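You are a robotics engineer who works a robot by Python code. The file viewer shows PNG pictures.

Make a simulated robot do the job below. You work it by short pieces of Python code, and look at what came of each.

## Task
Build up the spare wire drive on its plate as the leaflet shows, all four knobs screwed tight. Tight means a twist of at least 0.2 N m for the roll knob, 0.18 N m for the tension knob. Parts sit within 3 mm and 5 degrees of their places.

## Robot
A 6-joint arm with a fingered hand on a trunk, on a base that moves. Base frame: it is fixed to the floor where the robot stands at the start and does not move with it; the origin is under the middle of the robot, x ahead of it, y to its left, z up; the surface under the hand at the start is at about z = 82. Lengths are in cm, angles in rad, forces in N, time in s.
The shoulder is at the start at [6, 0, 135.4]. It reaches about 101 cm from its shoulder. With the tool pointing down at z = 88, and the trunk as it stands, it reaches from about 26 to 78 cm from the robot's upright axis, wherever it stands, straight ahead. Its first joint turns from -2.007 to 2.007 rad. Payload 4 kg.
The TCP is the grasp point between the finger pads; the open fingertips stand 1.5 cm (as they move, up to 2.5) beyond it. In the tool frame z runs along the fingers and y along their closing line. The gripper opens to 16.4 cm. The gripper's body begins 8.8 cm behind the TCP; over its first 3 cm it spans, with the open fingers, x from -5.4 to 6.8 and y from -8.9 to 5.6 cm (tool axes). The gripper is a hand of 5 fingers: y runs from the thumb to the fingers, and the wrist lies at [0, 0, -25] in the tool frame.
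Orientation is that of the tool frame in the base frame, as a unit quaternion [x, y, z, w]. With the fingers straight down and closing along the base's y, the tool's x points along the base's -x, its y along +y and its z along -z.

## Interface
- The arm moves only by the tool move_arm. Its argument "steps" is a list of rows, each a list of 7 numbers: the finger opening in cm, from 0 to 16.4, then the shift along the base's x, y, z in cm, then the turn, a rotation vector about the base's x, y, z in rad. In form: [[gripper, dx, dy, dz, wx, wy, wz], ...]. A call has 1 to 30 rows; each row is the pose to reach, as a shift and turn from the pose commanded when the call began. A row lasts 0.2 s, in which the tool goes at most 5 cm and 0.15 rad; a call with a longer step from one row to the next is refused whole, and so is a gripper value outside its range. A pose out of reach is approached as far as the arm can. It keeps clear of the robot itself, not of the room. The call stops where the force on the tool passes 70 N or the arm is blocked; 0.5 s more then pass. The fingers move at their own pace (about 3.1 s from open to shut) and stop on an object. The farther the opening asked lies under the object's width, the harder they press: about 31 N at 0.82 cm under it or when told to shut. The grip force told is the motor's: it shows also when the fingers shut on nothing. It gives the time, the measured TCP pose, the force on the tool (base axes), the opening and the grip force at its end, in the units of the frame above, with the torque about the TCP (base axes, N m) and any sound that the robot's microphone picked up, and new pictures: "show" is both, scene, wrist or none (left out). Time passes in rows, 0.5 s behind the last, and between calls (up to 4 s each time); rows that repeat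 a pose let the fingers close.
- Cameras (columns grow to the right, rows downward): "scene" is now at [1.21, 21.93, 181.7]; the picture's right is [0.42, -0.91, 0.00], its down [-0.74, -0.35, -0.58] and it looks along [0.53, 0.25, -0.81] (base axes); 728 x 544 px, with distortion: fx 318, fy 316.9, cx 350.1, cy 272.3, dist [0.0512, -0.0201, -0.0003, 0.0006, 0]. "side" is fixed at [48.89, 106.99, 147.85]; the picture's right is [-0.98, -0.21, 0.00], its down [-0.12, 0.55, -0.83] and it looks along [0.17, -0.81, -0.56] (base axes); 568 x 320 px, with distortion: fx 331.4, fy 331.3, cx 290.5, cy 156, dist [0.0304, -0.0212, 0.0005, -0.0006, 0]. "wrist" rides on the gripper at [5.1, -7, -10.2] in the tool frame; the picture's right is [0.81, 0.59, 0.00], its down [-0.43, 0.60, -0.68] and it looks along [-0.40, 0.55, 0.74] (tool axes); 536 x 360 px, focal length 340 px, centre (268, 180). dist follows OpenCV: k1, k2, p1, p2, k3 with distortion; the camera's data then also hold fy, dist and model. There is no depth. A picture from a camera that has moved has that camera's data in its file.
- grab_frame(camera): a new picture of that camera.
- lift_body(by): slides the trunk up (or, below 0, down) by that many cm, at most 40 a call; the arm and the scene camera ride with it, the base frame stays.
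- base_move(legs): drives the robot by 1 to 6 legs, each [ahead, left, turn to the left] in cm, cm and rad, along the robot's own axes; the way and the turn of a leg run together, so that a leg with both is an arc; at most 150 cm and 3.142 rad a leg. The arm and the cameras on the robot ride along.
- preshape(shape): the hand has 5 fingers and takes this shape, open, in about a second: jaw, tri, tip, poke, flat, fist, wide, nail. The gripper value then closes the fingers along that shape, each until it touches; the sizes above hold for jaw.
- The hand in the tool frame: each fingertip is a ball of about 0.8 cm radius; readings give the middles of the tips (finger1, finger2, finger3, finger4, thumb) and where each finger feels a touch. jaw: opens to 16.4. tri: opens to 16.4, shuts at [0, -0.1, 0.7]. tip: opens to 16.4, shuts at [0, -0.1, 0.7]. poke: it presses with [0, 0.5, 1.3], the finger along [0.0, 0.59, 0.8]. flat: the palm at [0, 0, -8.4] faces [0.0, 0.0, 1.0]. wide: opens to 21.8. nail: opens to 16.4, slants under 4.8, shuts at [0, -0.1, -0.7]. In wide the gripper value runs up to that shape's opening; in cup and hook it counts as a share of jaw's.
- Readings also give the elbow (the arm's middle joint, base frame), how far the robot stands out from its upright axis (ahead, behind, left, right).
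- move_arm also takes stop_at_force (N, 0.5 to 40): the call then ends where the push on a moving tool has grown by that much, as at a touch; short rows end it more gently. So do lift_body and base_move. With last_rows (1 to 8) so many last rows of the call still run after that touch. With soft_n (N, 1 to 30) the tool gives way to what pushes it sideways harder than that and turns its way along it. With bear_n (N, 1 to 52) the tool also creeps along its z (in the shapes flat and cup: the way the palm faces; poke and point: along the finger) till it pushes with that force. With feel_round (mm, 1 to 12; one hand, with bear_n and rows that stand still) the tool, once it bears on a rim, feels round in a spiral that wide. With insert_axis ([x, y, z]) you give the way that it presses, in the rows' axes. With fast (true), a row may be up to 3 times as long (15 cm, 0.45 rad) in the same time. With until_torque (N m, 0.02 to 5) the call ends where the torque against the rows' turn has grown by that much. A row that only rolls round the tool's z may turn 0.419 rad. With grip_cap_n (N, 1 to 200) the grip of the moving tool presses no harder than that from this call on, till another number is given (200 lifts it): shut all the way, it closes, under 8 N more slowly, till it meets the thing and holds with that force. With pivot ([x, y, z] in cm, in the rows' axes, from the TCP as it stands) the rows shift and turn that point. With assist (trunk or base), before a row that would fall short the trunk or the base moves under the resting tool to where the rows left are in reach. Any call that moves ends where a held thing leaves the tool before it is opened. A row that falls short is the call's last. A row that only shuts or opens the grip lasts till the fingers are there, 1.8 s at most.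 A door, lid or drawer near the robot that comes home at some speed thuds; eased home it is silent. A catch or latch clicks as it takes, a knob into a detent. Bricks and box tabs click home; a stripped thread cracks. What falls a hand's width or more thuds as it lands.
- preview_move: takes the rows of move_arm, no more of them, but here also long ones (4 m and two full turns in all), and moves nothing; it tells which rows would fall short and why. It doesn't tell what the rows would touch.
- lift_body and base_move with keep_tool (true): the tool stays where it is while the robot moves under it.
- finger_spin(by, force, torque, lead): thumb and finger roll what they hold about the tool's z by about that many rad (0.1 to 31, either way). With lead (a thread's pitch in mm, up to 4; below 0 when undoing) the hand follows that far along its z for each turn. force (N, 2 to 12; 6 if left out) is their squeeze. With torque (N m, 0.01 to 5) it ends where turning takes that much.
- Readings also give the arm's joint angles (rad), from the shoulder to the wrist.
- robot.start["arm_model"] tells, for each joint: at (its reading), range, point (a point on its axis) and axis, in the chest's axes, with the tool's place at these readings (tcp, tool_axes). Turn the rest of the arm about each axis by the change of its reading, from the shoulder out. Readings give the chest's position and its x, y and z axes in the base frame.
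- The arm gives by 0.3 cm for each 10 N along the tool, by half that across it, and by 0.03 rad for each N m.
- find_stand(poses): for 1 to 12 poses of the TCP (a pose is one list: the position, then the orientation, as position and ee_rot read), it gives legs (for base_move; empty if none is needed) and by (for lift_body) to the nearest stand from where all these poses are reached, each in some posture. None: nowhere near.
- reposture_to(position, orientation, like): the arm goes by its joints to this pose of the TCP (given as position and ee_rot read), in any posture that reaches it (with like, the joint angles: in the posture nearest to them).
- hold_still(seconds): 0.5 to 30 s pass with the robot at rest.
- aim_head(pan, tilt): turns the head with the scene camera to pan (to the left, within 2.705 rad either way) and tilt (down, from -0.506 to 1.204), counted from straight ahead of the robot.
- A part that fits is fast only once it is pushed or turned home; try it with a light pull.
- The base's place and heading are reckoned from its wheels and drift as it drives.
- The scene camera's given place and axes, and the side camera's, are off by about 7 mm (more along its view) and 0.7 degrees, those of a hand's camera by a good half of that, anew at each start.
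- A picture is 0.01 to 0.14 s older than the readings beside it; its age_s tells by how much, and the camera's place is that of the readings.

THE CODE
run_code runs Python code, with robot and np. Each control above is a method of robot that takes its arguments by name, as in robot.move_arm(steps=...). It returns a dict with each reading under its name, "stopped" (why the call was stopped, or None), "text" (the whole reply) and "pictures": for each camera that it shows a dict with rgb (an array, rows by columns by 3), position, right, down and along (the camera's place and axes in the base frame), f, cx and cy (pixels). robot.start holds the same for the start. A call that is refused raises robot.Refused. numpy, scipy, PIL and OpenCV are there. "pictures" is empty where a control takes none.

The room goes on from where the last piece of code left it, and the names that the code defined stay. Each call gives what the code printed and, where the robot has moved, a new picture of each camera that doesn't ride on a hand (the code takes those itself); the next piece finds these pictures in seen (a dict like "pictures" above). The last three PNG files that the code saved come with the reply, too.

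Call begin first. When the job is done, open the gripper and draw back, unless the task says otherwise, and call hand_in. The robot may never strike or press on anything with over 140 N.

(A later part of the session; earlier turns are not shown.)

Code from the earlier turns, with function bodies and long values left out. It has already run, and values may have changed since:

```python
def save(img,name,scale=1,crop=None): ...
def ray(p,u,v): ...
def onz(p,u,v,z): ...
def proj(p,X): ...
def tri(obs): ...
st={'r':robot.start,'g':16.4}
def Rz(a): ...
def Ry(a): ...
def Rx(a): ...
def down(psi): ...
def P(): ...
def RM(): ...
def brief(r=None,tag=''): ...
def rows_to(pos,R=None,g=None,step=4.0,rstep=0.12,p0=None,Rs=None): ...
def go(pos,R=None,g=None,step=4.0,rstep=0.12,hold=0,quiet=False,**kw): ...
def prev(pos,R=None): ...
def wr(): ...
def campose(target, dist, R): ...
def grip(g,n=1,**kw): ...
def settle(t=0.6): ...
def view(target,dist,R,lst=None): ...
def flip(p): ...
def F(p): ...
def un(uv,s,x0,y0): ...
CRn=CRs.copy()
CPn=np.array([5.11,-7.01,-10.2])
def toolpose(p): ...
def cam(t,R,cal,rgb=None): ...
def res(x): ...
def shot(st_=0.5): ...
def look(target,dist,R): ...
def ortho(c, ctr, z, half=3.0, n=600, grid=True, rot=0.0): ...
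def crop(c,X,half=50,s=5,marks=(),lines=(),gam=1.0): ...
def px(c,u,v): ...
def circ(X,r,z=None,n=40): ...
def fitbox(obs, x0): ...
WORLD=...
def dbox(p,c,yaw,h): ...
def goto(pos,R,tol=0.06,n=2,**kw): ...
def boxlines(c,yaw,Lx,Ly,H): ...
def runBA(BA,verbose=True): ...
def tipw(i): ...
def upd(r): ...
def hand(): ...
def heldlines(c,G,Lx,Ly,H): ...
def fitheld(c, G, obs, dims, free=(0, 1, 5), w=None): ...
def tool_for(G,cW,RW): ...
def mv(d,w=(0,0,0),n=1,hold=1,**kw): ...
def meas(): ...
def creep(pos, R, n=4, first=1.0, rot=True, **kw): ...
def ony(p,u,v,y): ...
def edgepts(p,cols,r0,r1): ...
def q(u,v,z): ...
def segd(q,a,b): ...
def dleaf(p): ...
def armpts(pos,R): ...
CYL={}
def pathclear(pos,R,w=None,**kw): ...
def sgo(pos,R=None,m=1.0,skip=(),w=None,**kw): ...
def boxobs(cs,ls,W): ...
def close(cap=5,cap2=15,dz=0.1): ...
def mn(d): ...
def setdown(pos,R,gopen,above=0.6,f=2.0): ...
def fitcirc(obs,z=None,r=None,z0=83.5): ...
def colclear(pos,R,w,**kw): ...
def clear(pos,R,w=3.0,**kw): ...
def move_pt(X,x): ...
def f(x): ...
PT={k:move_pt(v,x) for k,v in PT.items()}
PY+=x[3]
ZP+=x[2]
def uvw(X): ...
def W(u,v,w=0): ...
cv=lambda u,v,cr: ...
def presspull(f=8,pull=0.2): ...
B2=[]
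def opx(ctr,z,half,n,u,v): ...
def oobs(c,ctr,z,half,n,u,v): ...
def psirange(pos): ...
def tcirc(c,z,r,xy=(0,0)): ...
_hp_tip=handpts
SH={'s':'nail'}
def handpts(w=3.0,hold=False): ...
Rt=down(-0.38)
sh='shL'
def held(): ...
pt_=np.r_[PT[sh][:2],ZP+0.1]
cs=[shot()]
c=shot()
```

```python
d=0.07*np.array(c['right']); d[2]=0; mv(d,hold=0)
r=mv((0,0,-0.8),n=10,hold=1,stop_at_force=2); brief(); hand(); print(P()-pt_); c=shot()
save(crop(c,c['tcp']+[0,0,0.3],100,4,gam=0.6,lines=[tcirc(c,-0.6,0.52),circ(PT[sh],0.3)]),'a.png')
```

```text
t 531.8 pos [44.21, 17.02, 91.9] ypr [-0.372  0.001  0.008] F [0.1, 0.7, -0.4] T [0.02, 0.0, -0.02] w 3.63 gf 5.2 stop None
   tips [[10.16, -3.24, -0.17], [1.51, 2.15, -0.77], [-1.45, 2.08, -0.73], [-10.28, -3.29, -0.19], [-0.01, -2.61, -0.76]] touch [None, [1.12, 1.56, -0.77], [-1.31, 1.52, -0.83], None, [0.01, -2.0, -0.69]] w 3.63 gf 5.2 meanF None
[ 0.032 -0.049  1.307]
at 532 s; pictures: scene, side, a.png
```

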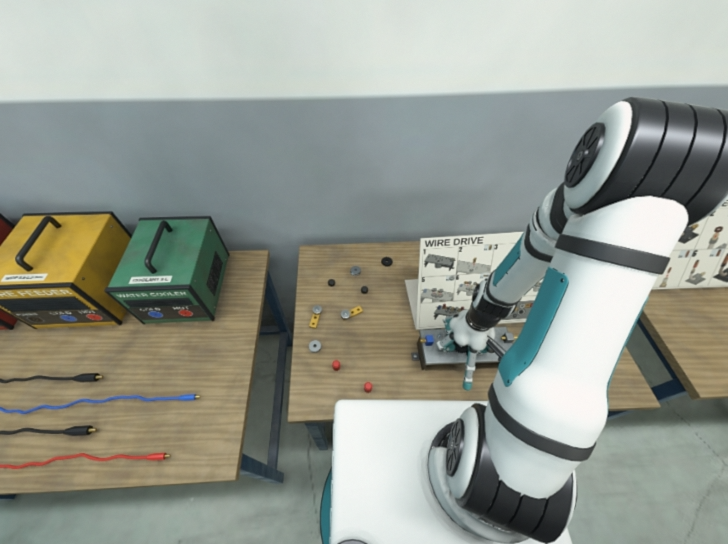

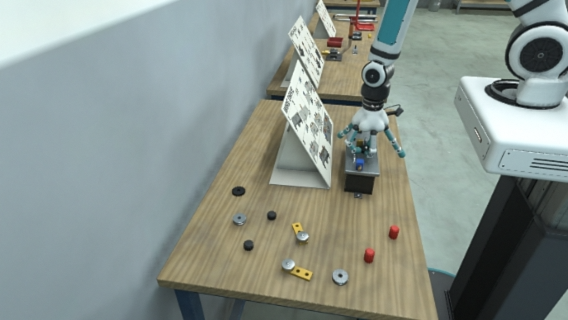

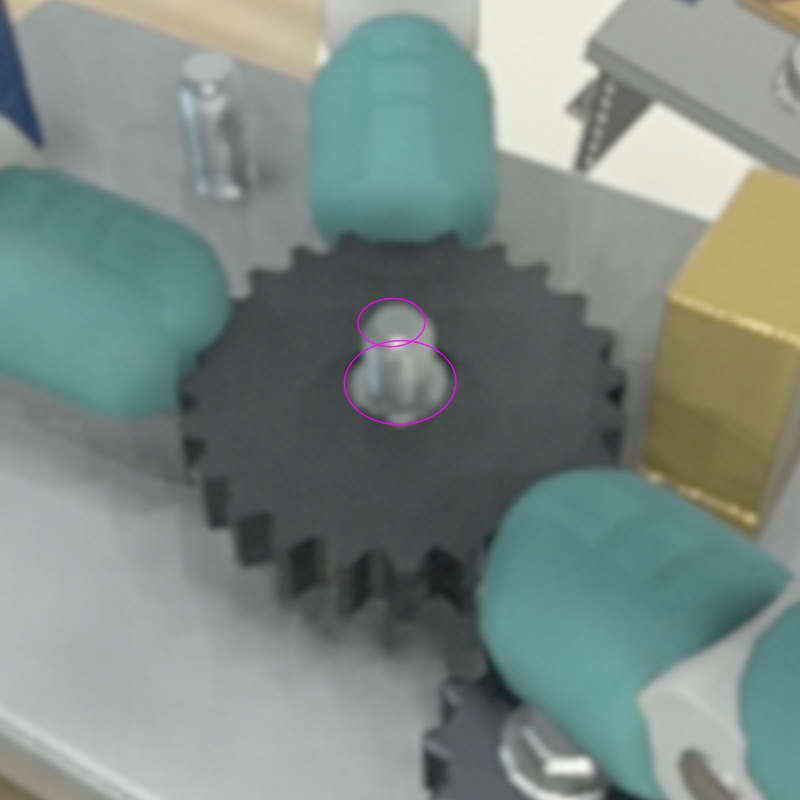

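```python
r=mv((0,0,-0.12),n=2,hold=1,stop_at_force=2); hand()
r=grip(4.6,2); brief(); hand(); cs=[shot()]
mv((0,0,4),n=6,hold=0,stop_at_force=5); cs.append(shot())
ctr=np.r_[PT[sh][:2],ZP+0.7]
save(np.hstack([crop(c,ctr,90,4.2,gam=0.6,lines=[circ(ctr,2.05)]) for c in cs]),'a.png')
```

```text
tips [[10.16, -3.24, -0.17], [1.51, 2.15, -0.77], [-1.44, 2.11, -0.65], [-10.28, -3.29, -0.19], [-0.01, -2.61, -0.76]] touch [None, [1.08, 1.63, -0.63], [-1.18, 1.47, -0.67], None, [0.1, -1.98, -0.73]] w 3.65 gf 5.4 meanF None
 t 534.8 pos [44.28, 17.05, 91.82] ypr [-0.372  0.001  0.008] F [0.0, -0.3, 0.8] T [0.01, -0.05, 0.02] w 4.71 gf 0.1 stop None
   tips [[10.67, -3.38, -0.48], [1.86, 2.51, -0.69], [-1.81, 2.53, -0.66], [-11.13, -3.64, -1.07], [-0.04, -3.12, -0.69]] touch None w 4.71 gf 0.1 meanF [-0.01, -0.13, -0.37]
at 538 s; pictures: scene, side, a.png
```

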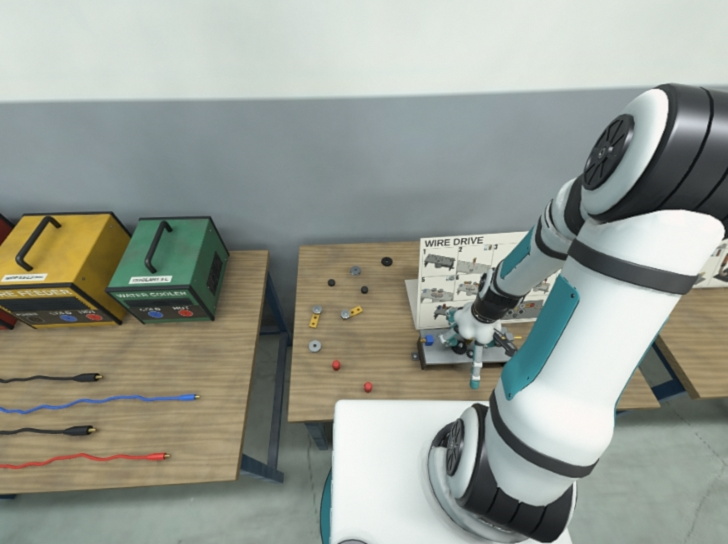

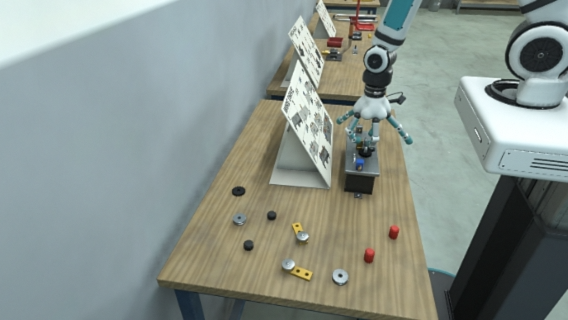

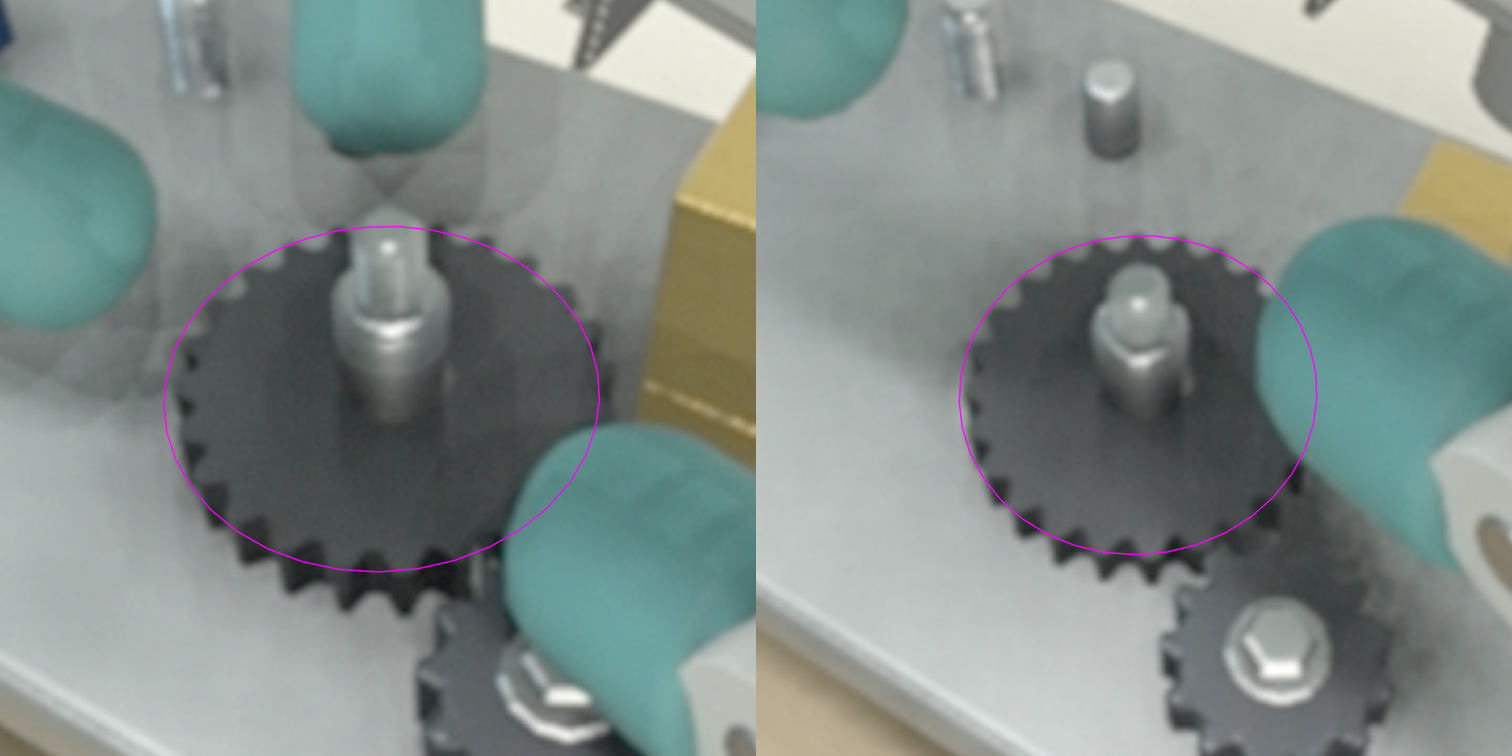

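```python
CYL['gearL']=(np.r_[PT['shL'][:2],ZP+0.7],2.05)
g2=np.array([80.7,33.5,82.7]); CYL['gear2']=(g2,2.05)
print([(round(float(psi),2),mn(colclear(np.r_[g2[:2],82.2],down(psi),4.8,skip=('gear2',)))) for psi in np.arange(-2.3,-0.9,0.1)])
Rg=down(-1.9); print(clear(np.r_[g2[:2],82.2],Rg,4.8,hold=True,lim=7))
sgo(P()+[0,0,2.5]); sgo([50,38,98],down(-1.0)); sgo([72,42,92],down(-1.5)); 
grip(4.8,2)
B2=[]
sgo([77,35,87],down(-1.5)); B2.append(shot())
sgo([80.5,34.5,85.2],Rg,step=1.2); B2.append(shot())
save(np.hstack([crop(c,g2,70,5,gam=0.6,lines=[circ(g2,0.52),circ(g2,2.05)]) for c in B2]),'a.png')
```

```text
[(-2.3, 1.9), (-2.2, 1.8), (-2.1, 1.8), (-2.0, 1.9), (-1.9, 1.9), (-1.8, 0.7), (-1.7, -0.4), (-1.6, -1.0), (-1.5, -1.0), (-1.4, -1.0), (-1.3, -0.1), (-1.2, 1.1), (-1.1, 2.0), (-1.0, 1.7)]
{'gear2': 0.4, 'roll1': 1.9, 'wall': 2.0, 'arm-leaf': 2.7, 'leaf': 3.8, 'bk2': 6.5}
Traceback (most recent call last):
  File "code74", line 6, in <module>
    sgo(P()+[0,0,2.5]); sgo([50,38,98],down(-1.0)); sgo([72,42,92],down(-1.5));
                                                    ~~~^^^^^^^^^^^^^^^^^^^^^^^
  File "code34", line 57, in sgo
    if pc and min(pc.values())<m: raise RuntimeError(f'clearance {pc} to {pos}')
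                                  ^^^^^^^^^^^^^^^^^^^^^^^^^^^^^^^^^^^^^^^^^^^^^^
RuntimeError: clearance {'leaf': -0.1} to [72, 42, 92]
at 541 s; pictures: scene, side
```

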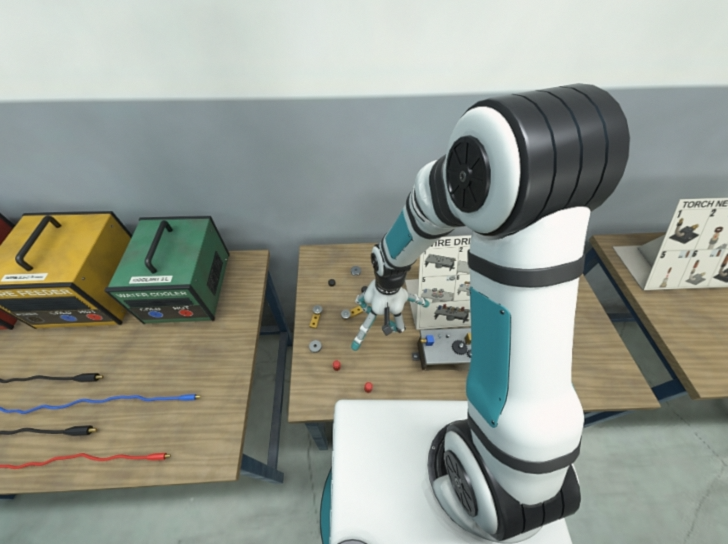

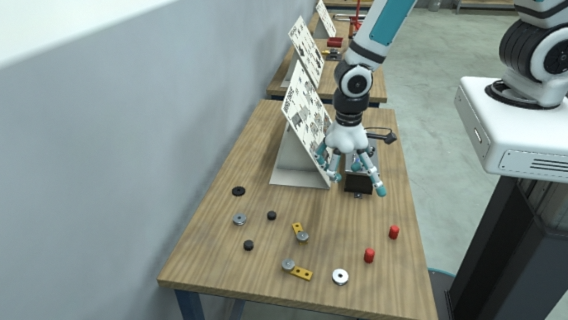

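```python
sgo([53,45,96],down(-1.0)); sgo([75,45,92],down(-1.5),m=2); 
grip(4.8,2)
B2=[]
sgo([78,37,88],down(-1.6),m=1.5); B2.append(shot())
sgo([80.5,34.5,85.2],Rg,step=1.2); B2.append(shot())
save(np.hstack([crop(c,g2,70,5,gam=0.6,lines=[circ(g2,0.52),circ(g2,2.05)]) for c in B2]),'a.png')
```

```text
at 549 s; pictures: scene, side, a.png
```

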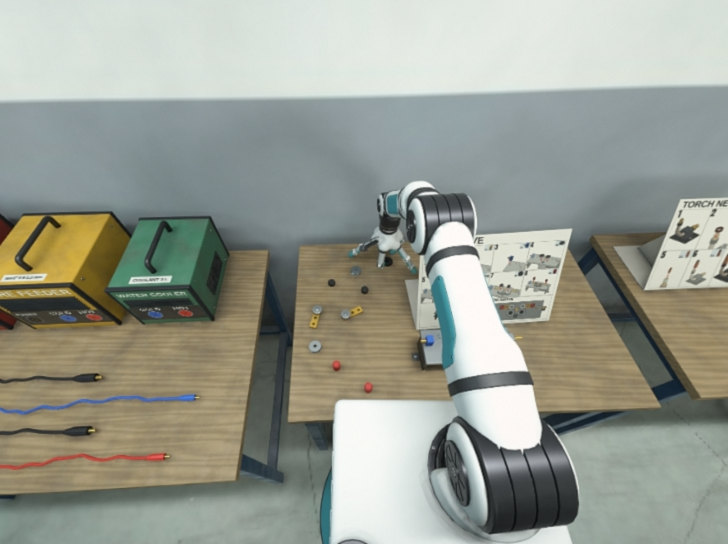

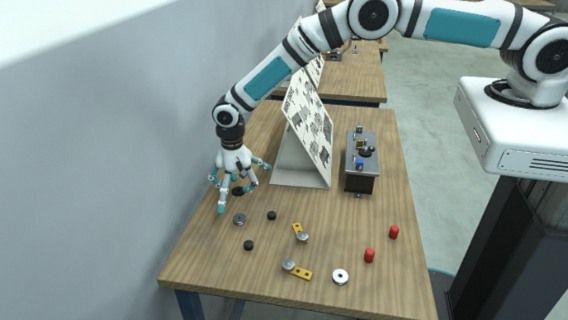

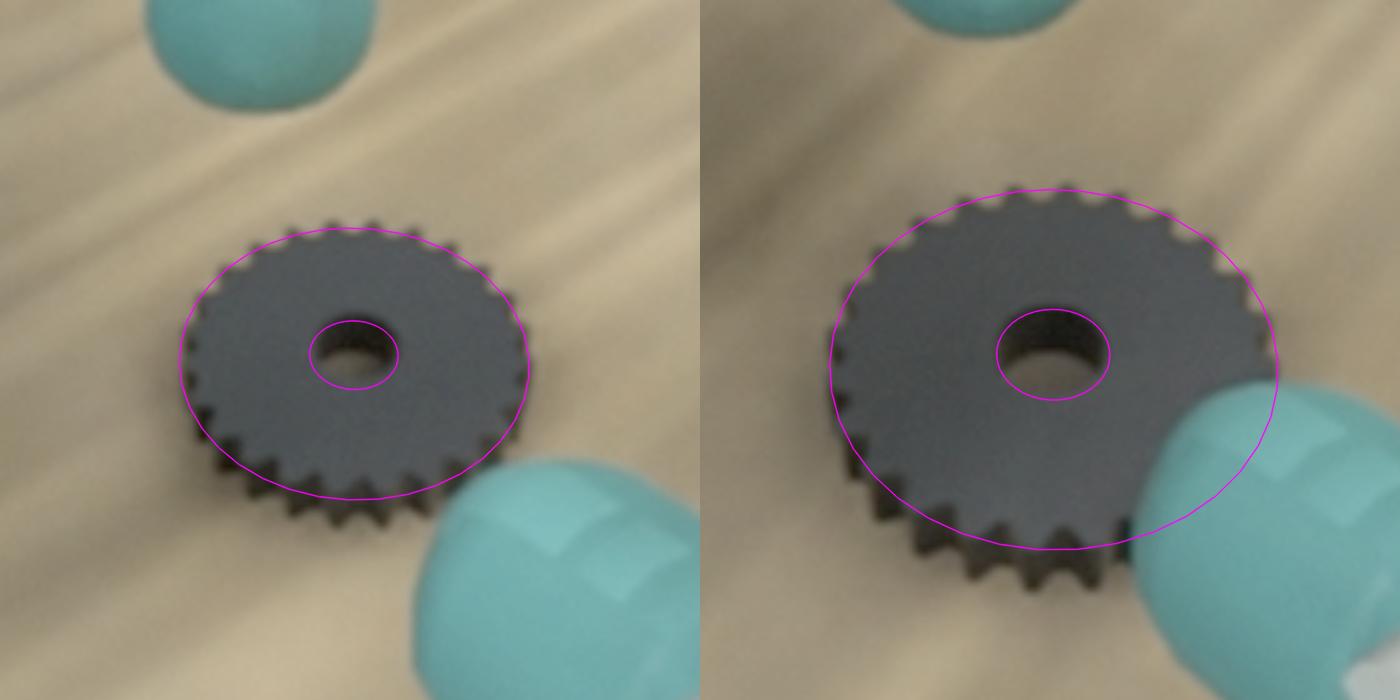

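```python
g2=(onz(*px(B2[0],354,349),82.75)+onz(*px(B2[1],1053-700,351),82.75))/2; print(g2)
def nailpick(xy,Rg,zt=82.1,cap=5):
    pg=np.r_[xy[:2],zt]
    go(pg+[0,0,2.6],Rg,step=0.6,quiet=True)
    creep(pg+[0,0,0.9],Rg,n=4,stop_at_force=3); hand()
    r=mv((0,0,-1.4),n=17,hold=0,stop_at_force=2.5); brief(); hand(); cs=[shot()]
    assert r['stopped'] and abs(P()[2]-zt)<0.3
    r=mv((0,0,0),n=1,hold=3,bear_n=3)
    st['g']=0
    r=mv((0,0,0),n=1,hold=8,grip_cap_n=cap,bear_n=3); brief(); hand(); cs.append(shot())
    r=mv((0,0,1.6),n=4,hold=3); brief(); hand(); cs.append(shot())
    return cs
cs=nailpick(g2,Rg)
save(np.hstack([crop(c,c['tcp']+[0,0,0.5],90,3,gam=0.6,lines=[tcirc(c,-0.6,0.52),tcirc(c,-0.6,2.05)]) for c in cs]),'a.png')
```

```text
[80.708 33.491 82.75 ]
creep end err [ 0.004 -0.093  0.07 ] rot mrad [-1.894  2.716  1.241] F [0.2, 0.2, -0.7]
   tips [[11.39, -3.55, -1.07], [1.87, 2.59, -0.71], [-1.91, 2.65, -0.66], [-11.13, -3.64, -1.07], [-0.03, -3.16, -0.77]] touch None w 4.87 gf 0.1 meanF None
   >> stopped in row 15: the force on the tool changed by as much as was asked; the commanded pose now lies on the row's line, as far along as the tool got
 t 556.4 pos [80.76, 33.38, 82.09] ypr [-1.899 -0.002 -0.001] F [-0.7, 0.5, 0.6] T [0.02, 0.01, 0.02] w 4.85 gf 0.0 stop stopped in row 15: the force on the tool changed by as much as was asked; the commanded pose now lies on the row's line, as far along as the tool got
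   tips [[11.39, -3.55, -1.07], [1.9, 2.66, -0.84], [-1.73, 2.58, -0.8], [-11.13, -3.64, -1.07], [-0.03, -3.16, -0.77]] touch None w 4.85 gf 0.0 meanF None
 t 560.1 pos [80.63, 33.43, 82.15] ypr [-1.897 -0.001 -0.008] F [-0.3, -0.2, 3.8] T [0.02, 0.19, -0.01] w 3.64 gf 4.7 stop None
   tips [[10.54, -3.39, -0.48], [1.58, 2.1, -0.82], [-1.52, 2.11, -0.77], [-10.54, -3.31, -0.37], [-0.04, -2.57, -0.85]] touch [[10.61, -3.41, 0.22], [1.2, 1.59, -0.87], [-1.27, 1.53, -0.75], [-10.53, -3.4, 0.29], [-0.01, -1.95, -0.73]] w 3.64 gf 4.7 meanF [0.01, 0.09, 3.53]
 t 562.1 pos [80.69, 33.45, 83.44] ypr [-1.896 -0.002 -0.004] F [-0.6, -0.7, -1.3] T [0.0, 0.0, 0.04] w 3.64 gf 5.0 stop None
   tips [[10.05, -3.25, 0.02], [1.58, 2.1, -0.82], [-1.52, 2.11, -0.77], [-10.08, -3.25, 0.02], [-0.04, -2.57, -0.85]] touch [None, [1.22, 1.48, -0.83], [-1.14, 1.59, -0.8], None, [0.03, -2.01, -0.75]] w 3.64 gf 5.0 meanF [0.06, 0.16, -0.49]
at 563 s; pictures: scene, side, a.png
```

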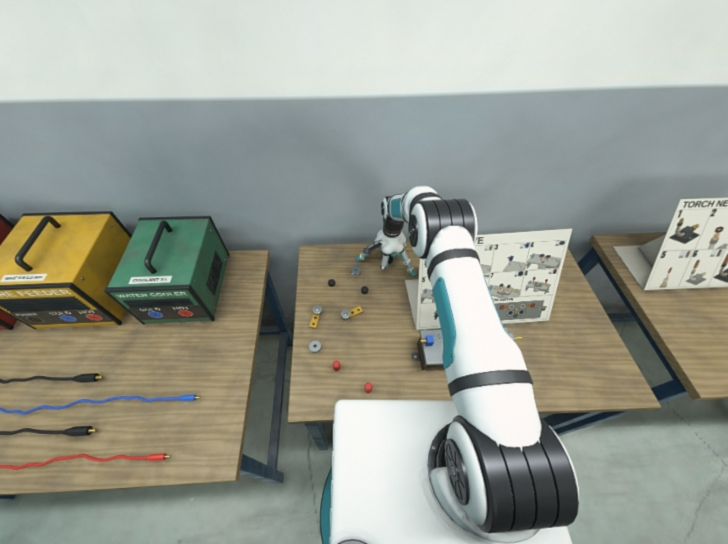

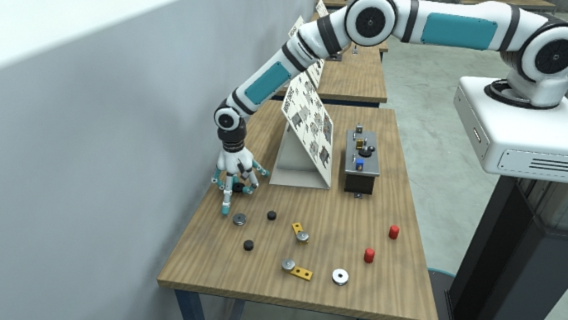

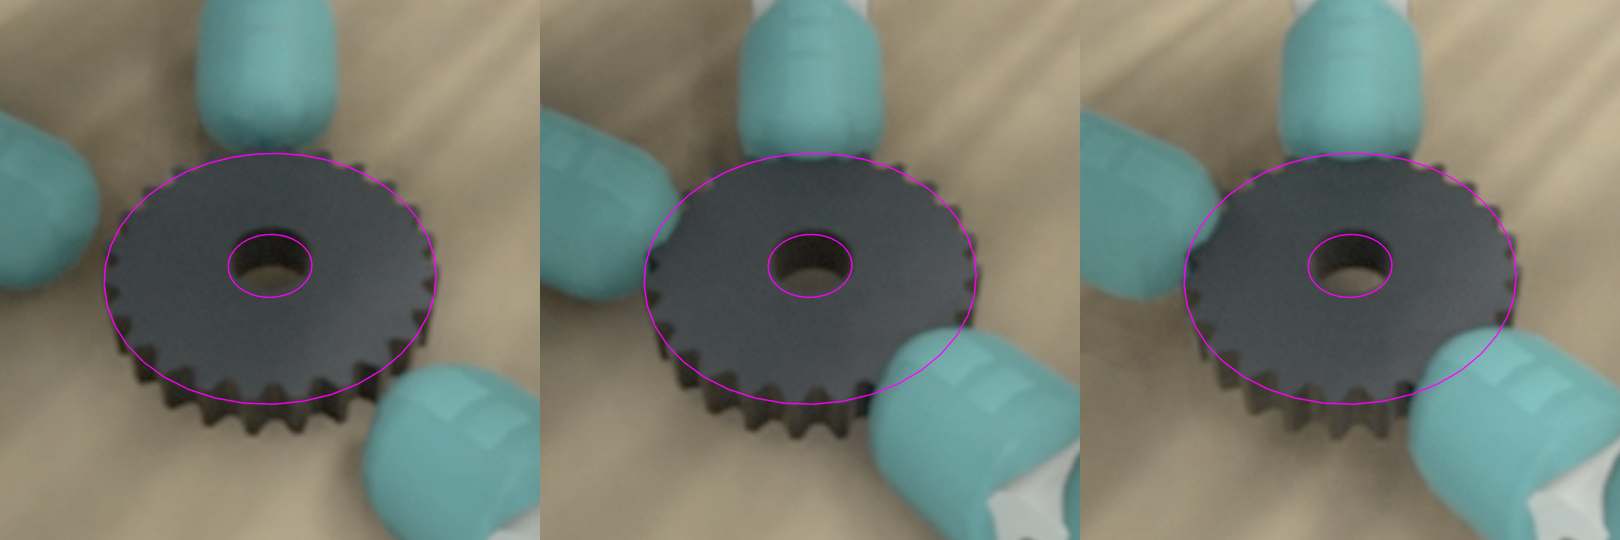

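```python
del CYL['gear2']
Rt=down(-2.68); sh='shR'
for dz in (1.2,1.4): print(dz,clear(np.r_[PT[sh][:2],ZP+0.1+dz],Rt,4.6,hold=True,skip=(sh,),lim=1.5))
go(P()+[0,0,4.5],None,step=0.8,quiet=True); held()
sgo([78,44,89],Rg,w=3.7,step=1.5); held()
sgo([52,44,89],down(-2.2),w=3.7,step=1.5,rstep=0.06); held()
sgo([47,38,96.8],Rt,w=3.7,step=1.2,rstep=0.06); held()
pt_=np.r_[PT[sh][:2],ZP+0.1]
sgo(pt_+[0,0,6.2],Rt,w=3.7,step=1.5); held(); hand()
cs=[shot()]
creep(pt_+[0,0,3.9],Rt,n=4); cs.append(shot())
r=creep(pt_+[0,0,2.15],Rt,n=3,first=0.35,stop_at_force=2); hand(); c=shot()
save(np.hstack([crop(c,c['tcp']-[0,0,1],100,3.8,gam=0.7,lines=[tcirc(c,-0.6,0.52),tcirc(c,-0.6,2.05)],marks=list(PT.values())) for c in cs]),'b.png')
save(crop(c,c['tcp']+[0,0,0.3],50,8,gam=0.6,lines=[tcirc(c,-0.6,0.52),circ(PT[sh],0.3)]),'a.png')
```

```text
1.2 {'pin': 0.1, 'pvR': 0.2, 'pinion': 0.4, 'gearL': 0.7, 'shL': 0.8, 'stR': 1.2, 'plate': 1.2, 'guide': 1.4}
1.4 {'pin': 0.3, 'pvR': 0.4, 'pinion': 0.6, 'shL': 0.8, 'gearL': 0.9, 'stR': 1.3, 'guide': 1.4, 'plate': 1.4}
   tips [[10.05, -3.25, 0.02], [1.58, 2.1, -0.82], [-1.6, 2.08, -0.7], [-9.95, -3.31, -0.01], [-0.04, -2.57, -0.85]] touch [None, [1.26, 1.65, -0.8], [-1.17, 1.43, -0.68], None, [-0.03, -2.01, -0.84]] w 3.63 gf 5.7 meanF None
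creep end err [0.017 0.033 0.061] rot mrad [1.427 0.286 2.059] F [-0.3, -0.7, -1.3]
creep end err [-0.165 -0.042 -0.023] rot mrad [1.332 1.264 1.498] F [-0.4, -0.8, -0.7]
   tips [[10.05, -3.25, 0.02], [1.53, 2.06, -0.76], [-1.42, 2.13, -0.69], [-9.95, -3.31, -0.01], [-0.04, -2.57, -0.85]] touch [None, [1.38, 1.6, -0.67], [-1.27, 1.61, -0.71], None, [0.0, -2.03, -0.84]] w 3.63 gf 5.7 meanF None
at 584 s; pictures: scene, side, b.png, a.png
```

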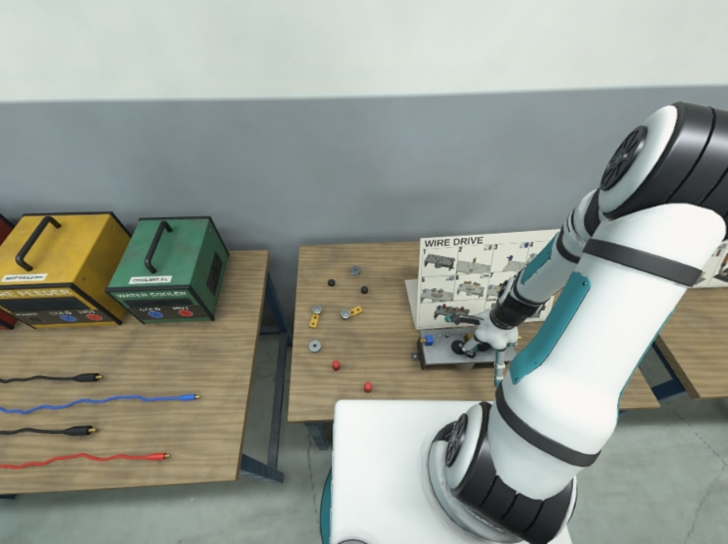

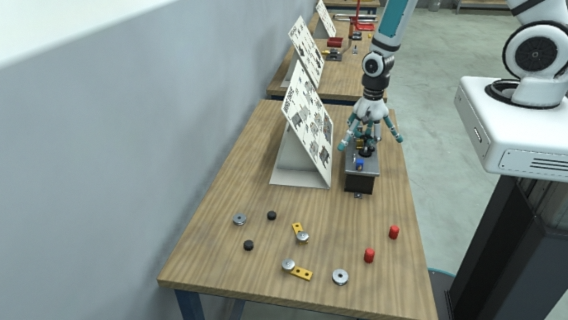

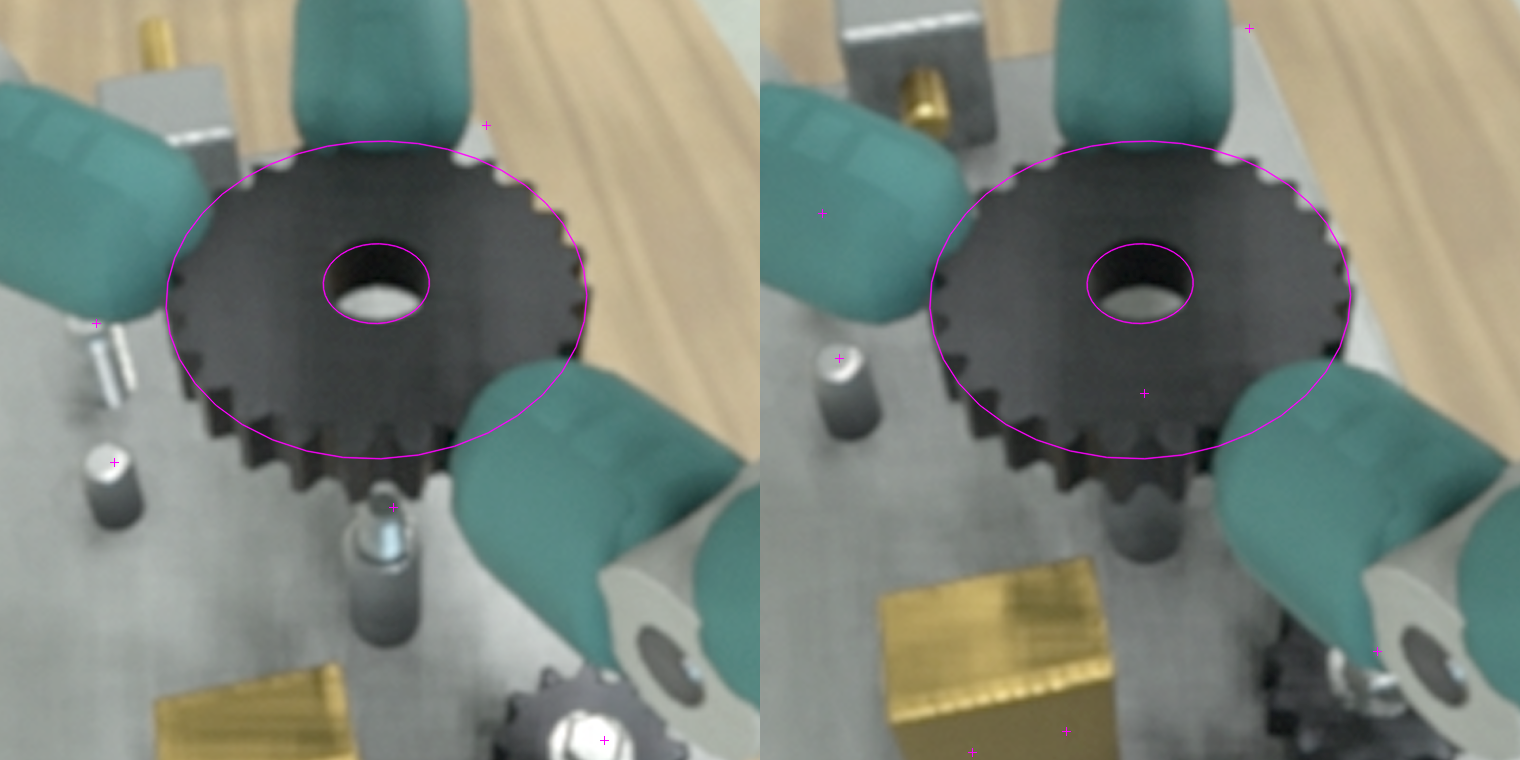

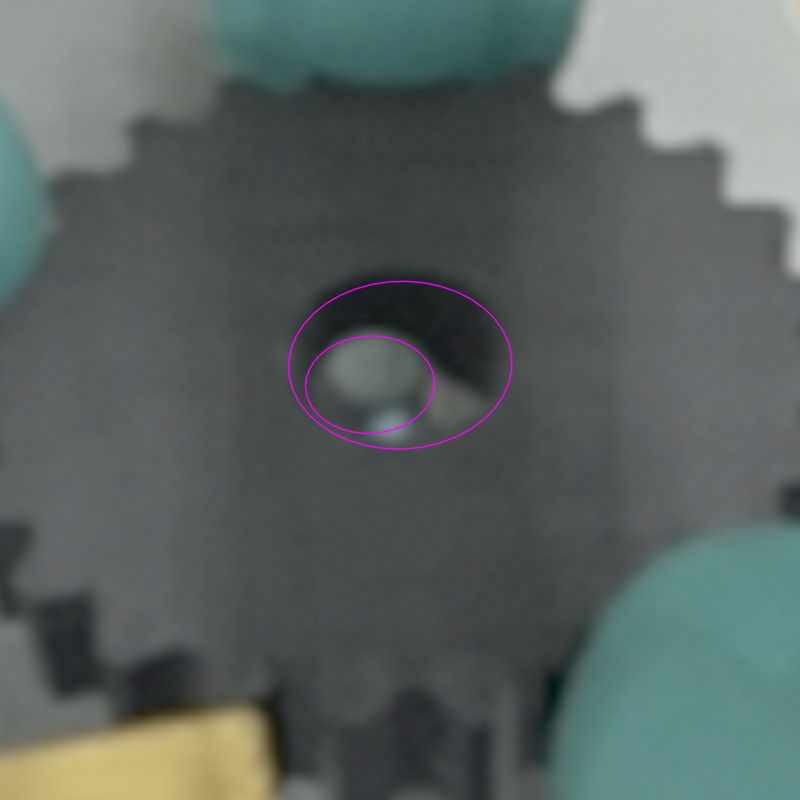

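```python
def camshift(c,right,fwd=0):
    a=np.array(c['right']).copy(); a[2]=0; b=np.array(c['along']).copy(); b[2]=0
    return right*a/np.linalg.norm(a)+fwd*b/np.linalg.norm(b)
mv(camshift(c,-0.125,-0.02),hold=0)
r=mv((0,0,-0.88),n=11,hold=1,stop_at_force=2); brief(); hand(); print(P()-pt_); cs=[shot()]
if not r['stopped']:
    r=grip(4.6,2); brief(); hand(); cs.append(shot())
    mv((0,0,4),n=6,hold=0,stop_at_force=5); cs.append(shot())
ctr=np.r_[PT[sh][:2],ZP+0.7]
save(np.hstack([crop(c,ctr,90,3,gam=0.6,lines=[circ(ctr,2.05)]) for c in cs]),'a.png')
```

```text
t 586.6 pos [44.39, 11.56, 91.78] ypr [-2.677  0.002  0.   ] F [0.0, -0.4, -0.9] T [0.0, -0.01, 0.02] w 3.61 gf 4.9 stop None
   tips [[10.05, -3.25, 0.02], [1.49, 2.07, -0.83], [-1.68, 2.14, -0.88], [-9.95, -3.31, -0.01], [0.01, -2.55, -0.76]] touch [None, [1.2, 1.53, -0.74], [-1.23, 1.51, -0.73], None, [-0.04, -2.03, -0.71]] w 3.61 gf 4.9 meanF None
[-0.014 -0.101  1.187]
 t 588.7 pos [44.41, 11.58, 91.81] ypr [-2.677  0.002  0.   ] F [-0.7, -0.4, 0.1] T [-0.01, 0.01, -0.04] w 4.76 gf 0.1 stop None
   tips [[11.08, -3.62, -0.93], [1.74, 2.47, -0.63], [-1.78, 2.4, -0.82], [-11.19, -3.5, -0.94], [0.11, -3.09, -0.67]] touch None w 4.76 gf 0.1 meanF [-0.05, -0.38, -0.18]
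at 592 s; pictures: scene, side, a.png
```

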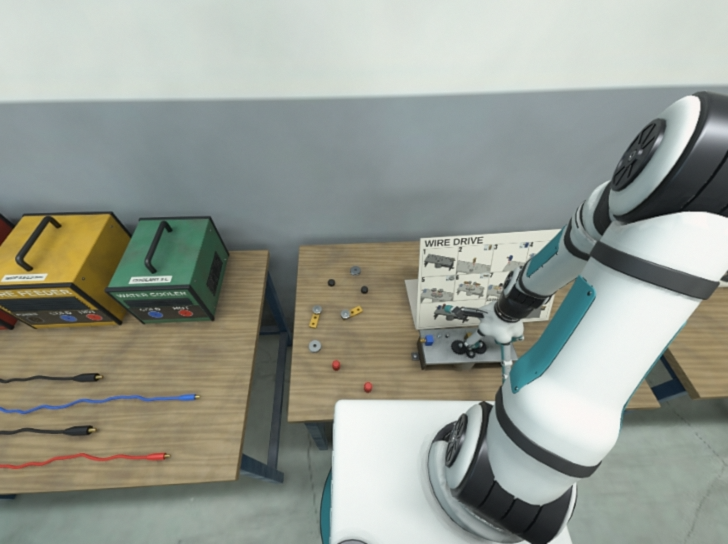

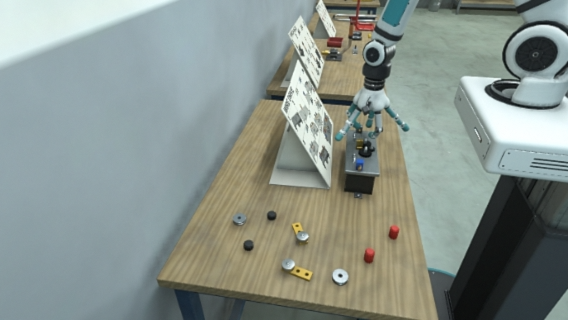

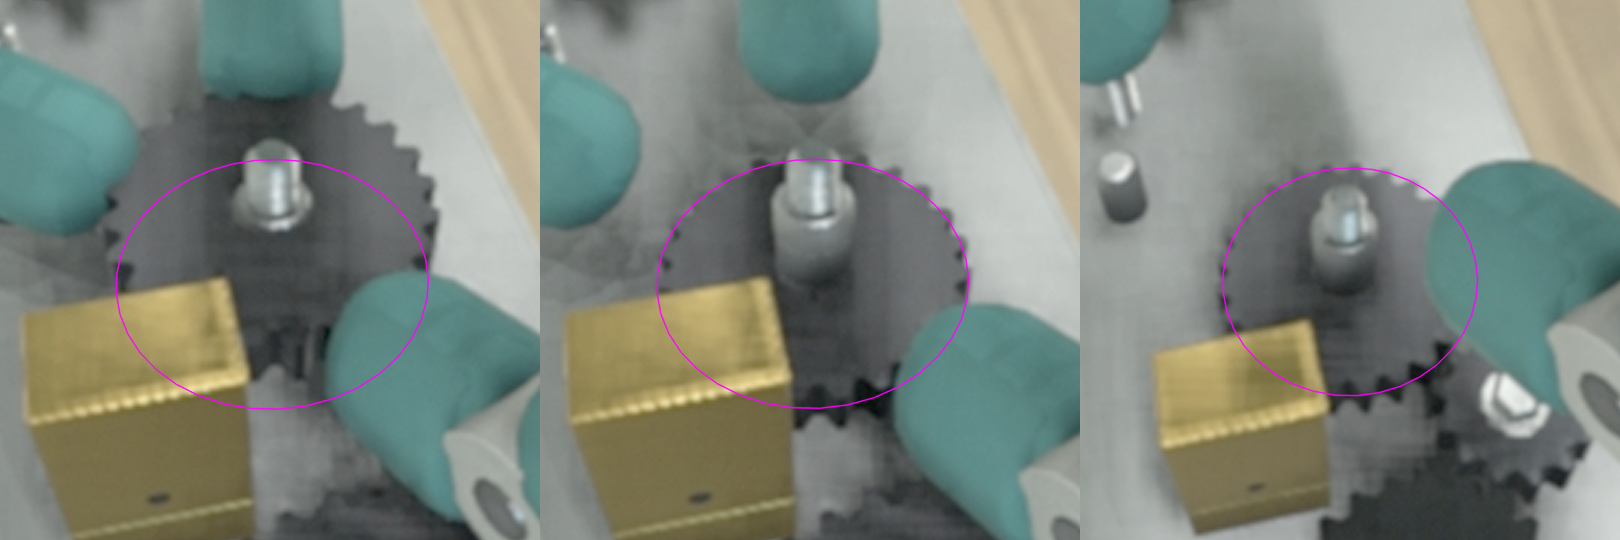

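```python
CYL['gearR']=(np.r_[PT['shR'][:2],ZP+0.7],2.05)
sgo(P()+[0,0,3.5]); r=upd(robot.preshape(shape='tip')); SH['s']='tip'; grip(1.6,2); hand()
def presstop(sh,psi,h,f=10,skip=()):
    R=down(psi); pp=np.r_[PT[sh][:2],ZP+h+1.5]
    print(clear(pp,R,1.6,hold=True,lim=1.2,skip=skip))
    sgo(pp+[0,0,4.5],R,m=0.5,step=1.5)
    creep(pp+[0,0,0.5],R,n=4,stop_at_force=3)
    r=mv((0,0,-0.9),n=11,hold=0,stop_at_force=3); print('touch at',P()[2]-1.5-ZP); hand()
    r=mv((0,0,0),n=1,hold=8,bear_n=f); print('pressed at',P()[2]-1.5-ZP,r['force']); hand(); c=shot()
    mv((0,0,4.5),n=8,hold=0); return c
cs=[presstop('shR',-2.68,0.7)]
cs.append(presstop('shL',-0.38,0.7))
save(np.hstack([crop(c,c['tcp']-[0,0,1.5],100,3.8,gam=0.6) for c in cs]),'a.png')
```

```text
tips [[11.22, -3.65, -1.0], [0.9, 1.19, 0.66], [-0.97, 1.2, 0.59], [-10.87, -3.57, -0.8], [0.04, -1.62, 0.58]] touch None w 1.61 gf 0.0 meanF [-0.07, 0.04, -0.06]
{'gearR': 0.2, 'pinion': 0.2, 'shR': 0.3, 'pin': 0.5, 'plate': 0.9, 'guide': 0.9}
creep end err [-0.009 -0.075 -0.044] rot mrad [2.021 3.493 4.435] F [0.0, 0.3, 0.1]
   >> stopped in row 6: the force on the tool changed by as much as was asked; the commanded pose now lies on the row's line, as far along as the tool got
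touch at 0.857115296771795
   tips [[11.16, -3.59, -0.9], [0.98, 1.3, 0.59], [-1.07, 1.28, 0.6], [-11.25, -3.64, -1.14], [0.04, -1.62, 0.58]] touch None w 1.73 gf 0.1 meanF None
pressed at 0.837115296771799 [-1.0, 1.1, 7.5]
   tips [[11.16, -3.59, -0.9], [0.92, 1.27, 0.61], [-0.82, 1.19, 0.6], [-11.25, -3.64, -1.14], [0.04, -1.62, 0.58]] touch [None, [0.93, 1.08, 1.57], [-0.83, 1.11, 1.53], None, [0.05, -1.67, 1.61]] w 1.55 gf 0.1 meanF [-0.39, -0.02, 9.88]
{'gearL': 0.2, 'pinion': 0.2, 'shL': 0.3, 'pin': 0.5, 'plate': 0.9, 'guide': 0.9}
creep end err [0.052 0.052 0.042] rot mrad [-0.593 -0.263  1.758] F [-0.4, -0.5, 0.8]
   >> stopped in row 5: the force on the tool changed by as much as was asked; the commanded pose now lies on the row's line, as far along as the tool got
touch at 0.9571152967718035
   tips [[11.16, -3.59, -0.9], [0.93, 1.22, 0.52], [-0.83, 1.3, 0.64], [-11.25, -3.64, -1.14], [-0.01, -1.63, 0.78]] touch [None, None, None, None, [0.09, -1.74, 1.59]] w 1.61 gf 0.0 meanF None
pressed at 0.7871152967718018 [0.4, -1.4, 11.6]
   tips [[11.16, -3.59, -0.9], [0.93, 1.22, 0.52], [-0.83, 1.3, 0.64], [-11.25, -3.64, -1.14], [-0.04, -1.49, 0.65]] touch [None, [0.85, 1.17, 1.5], [-0.89, 1.12, 1.43], None, [0.08, -1.65, 1.51]] w 1.69 gf 0.1 meanF [-0.23, -0.96, 8.92]
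at 622 s; pictures: scene, side, a.png
```

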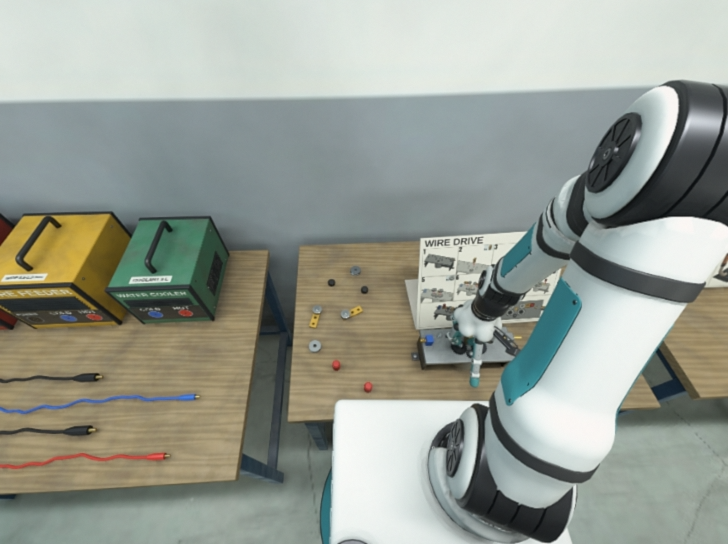

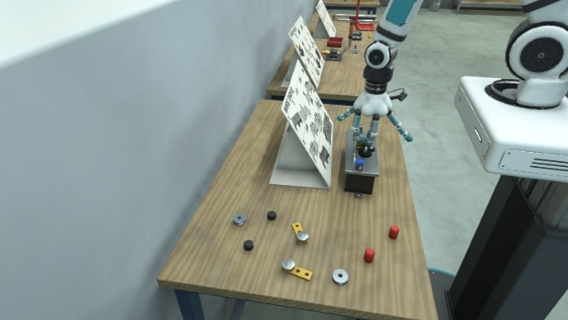

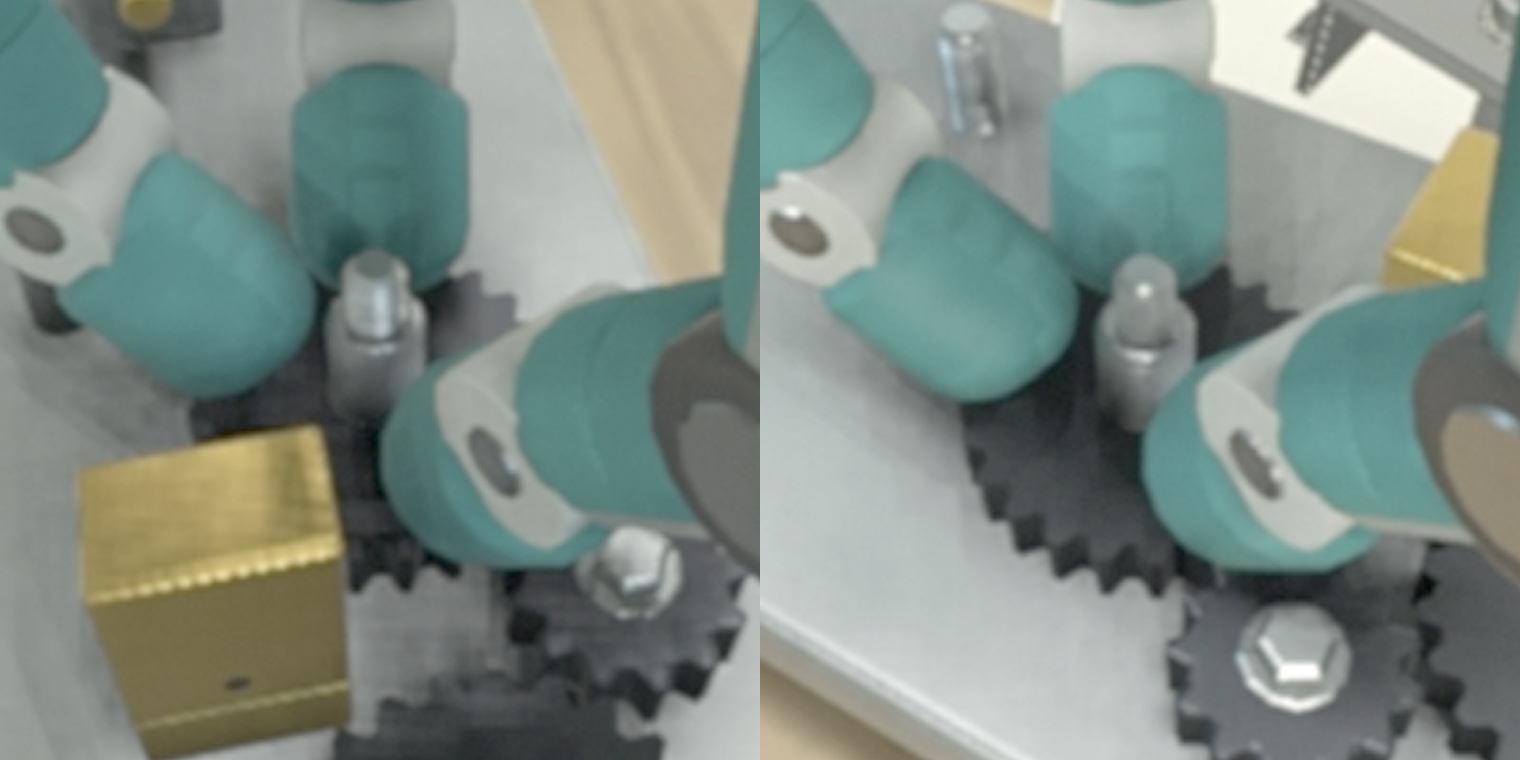

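```python
CYL['gearL']=(np.r_[PT['shL'][:2],ZP+0.8],2.05); CYL['gearR']=(np.r_[PT['shR'][:2],ZP+0.8],2.05)
for sh in ('shL','shR'):
    pos=np.r_[PT[sh][:2],ZP+0.8+1.6]; lo,hi=psirange(pos)
    o=[(round(psi,2),min(mn(clear(pos,down(psi),w,hold=True,skip=(sh,'gearL','gearR','pinion'),lim=1.5,arm=False)) for w in (3.2,4.1))) for psi in np.arange(lo,hi,0.06)]
    print(sh,[(float(a),b) for a,b in o if b>=0.1])
r2=np.array([47.7,57.6,83.3])
print([(round(float(psi),2),mn(colclear(np.r_[r2[:2],83.7],down(psi),4.8,skip=('roll2',)))) for psi in np.arange(-3.4,1.0,0.2)])
grip(7,1)
sgo([46,22,99],down(-0.38)); sgo([47,45,96],down(-0.38))
B2=[]
sgo([45.5,54,89.5],down(-0.1)); B2.append(shot())
sgo([45,58,88.5],down(-1.3)); B2.append(shot())
save(np.hstack([crop(c,r2,70,5,gam=0.9,lines=[circ(r2,0.52),circ(r2,1.8)]) for c in B2]),'a.png')
```

```text
shL [(-4.86, 0.3), (-4.8, 0.2), (-4.02, 0.1), (-3.96, 0.2), (-3.9, 0.4), (-3.84, 0.4), (-3.78, 0.2), (-2.52, 0.1), (-1.26, 0.1), (-1.2, 0.3), (-1.14, 0.3), (-1.08, 0.3), (-1.02, 0.4), (-0.96, 0.2), (-0.9, 0.1), (-0.24, 0.1), (-0.18, 0.2), (-0.12, 0.4), (-0.06, 0.4), (-0.0, 0.2)]
shR [(-4.47, 0.3), (-4.41, 0.3), (-4.35, 0.2), (-3.09, 0.1), (-3.03, 0.3), (-2.97, 0.4), (-2.91, 0.3), (-2.85, 0.2), (-2.79, 0.1), (-2.13, 0.1), (-2.07, 0.3), (-2.01, 0.4), (-1.95, 0.3), (-1.89, 0.3), (-1.83, 0.2), (-0.57, 0.1), (0.69, 0.1), (0.75, 0.3), (0.81, 0.4), (0.87, 0.3)]
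[(-3.4, -0.5), (-3.2, -0.5), (-3.0, 0.2), (-2.8, 1.9), (-2.6, 2.9), (-2.4, 1.3), (-2.2, -0.4), (-2.0, -2.0), (-1.8, -0.2), (-1.6, 1.5), (-1.4, 3.0), (-1.2, 2.5), (-1.0, 2.2), (-0.8, 1.9), (-0.6, 0.9), (-0.4, -0.2), (-0.2, 0.9), (0.0, 0.8), (0.2, -0.5), (0.4, -1.2), (0.6, -1.2), (0.8, 0.5)]
at 633 s; pictures: scene, side, a.png
```

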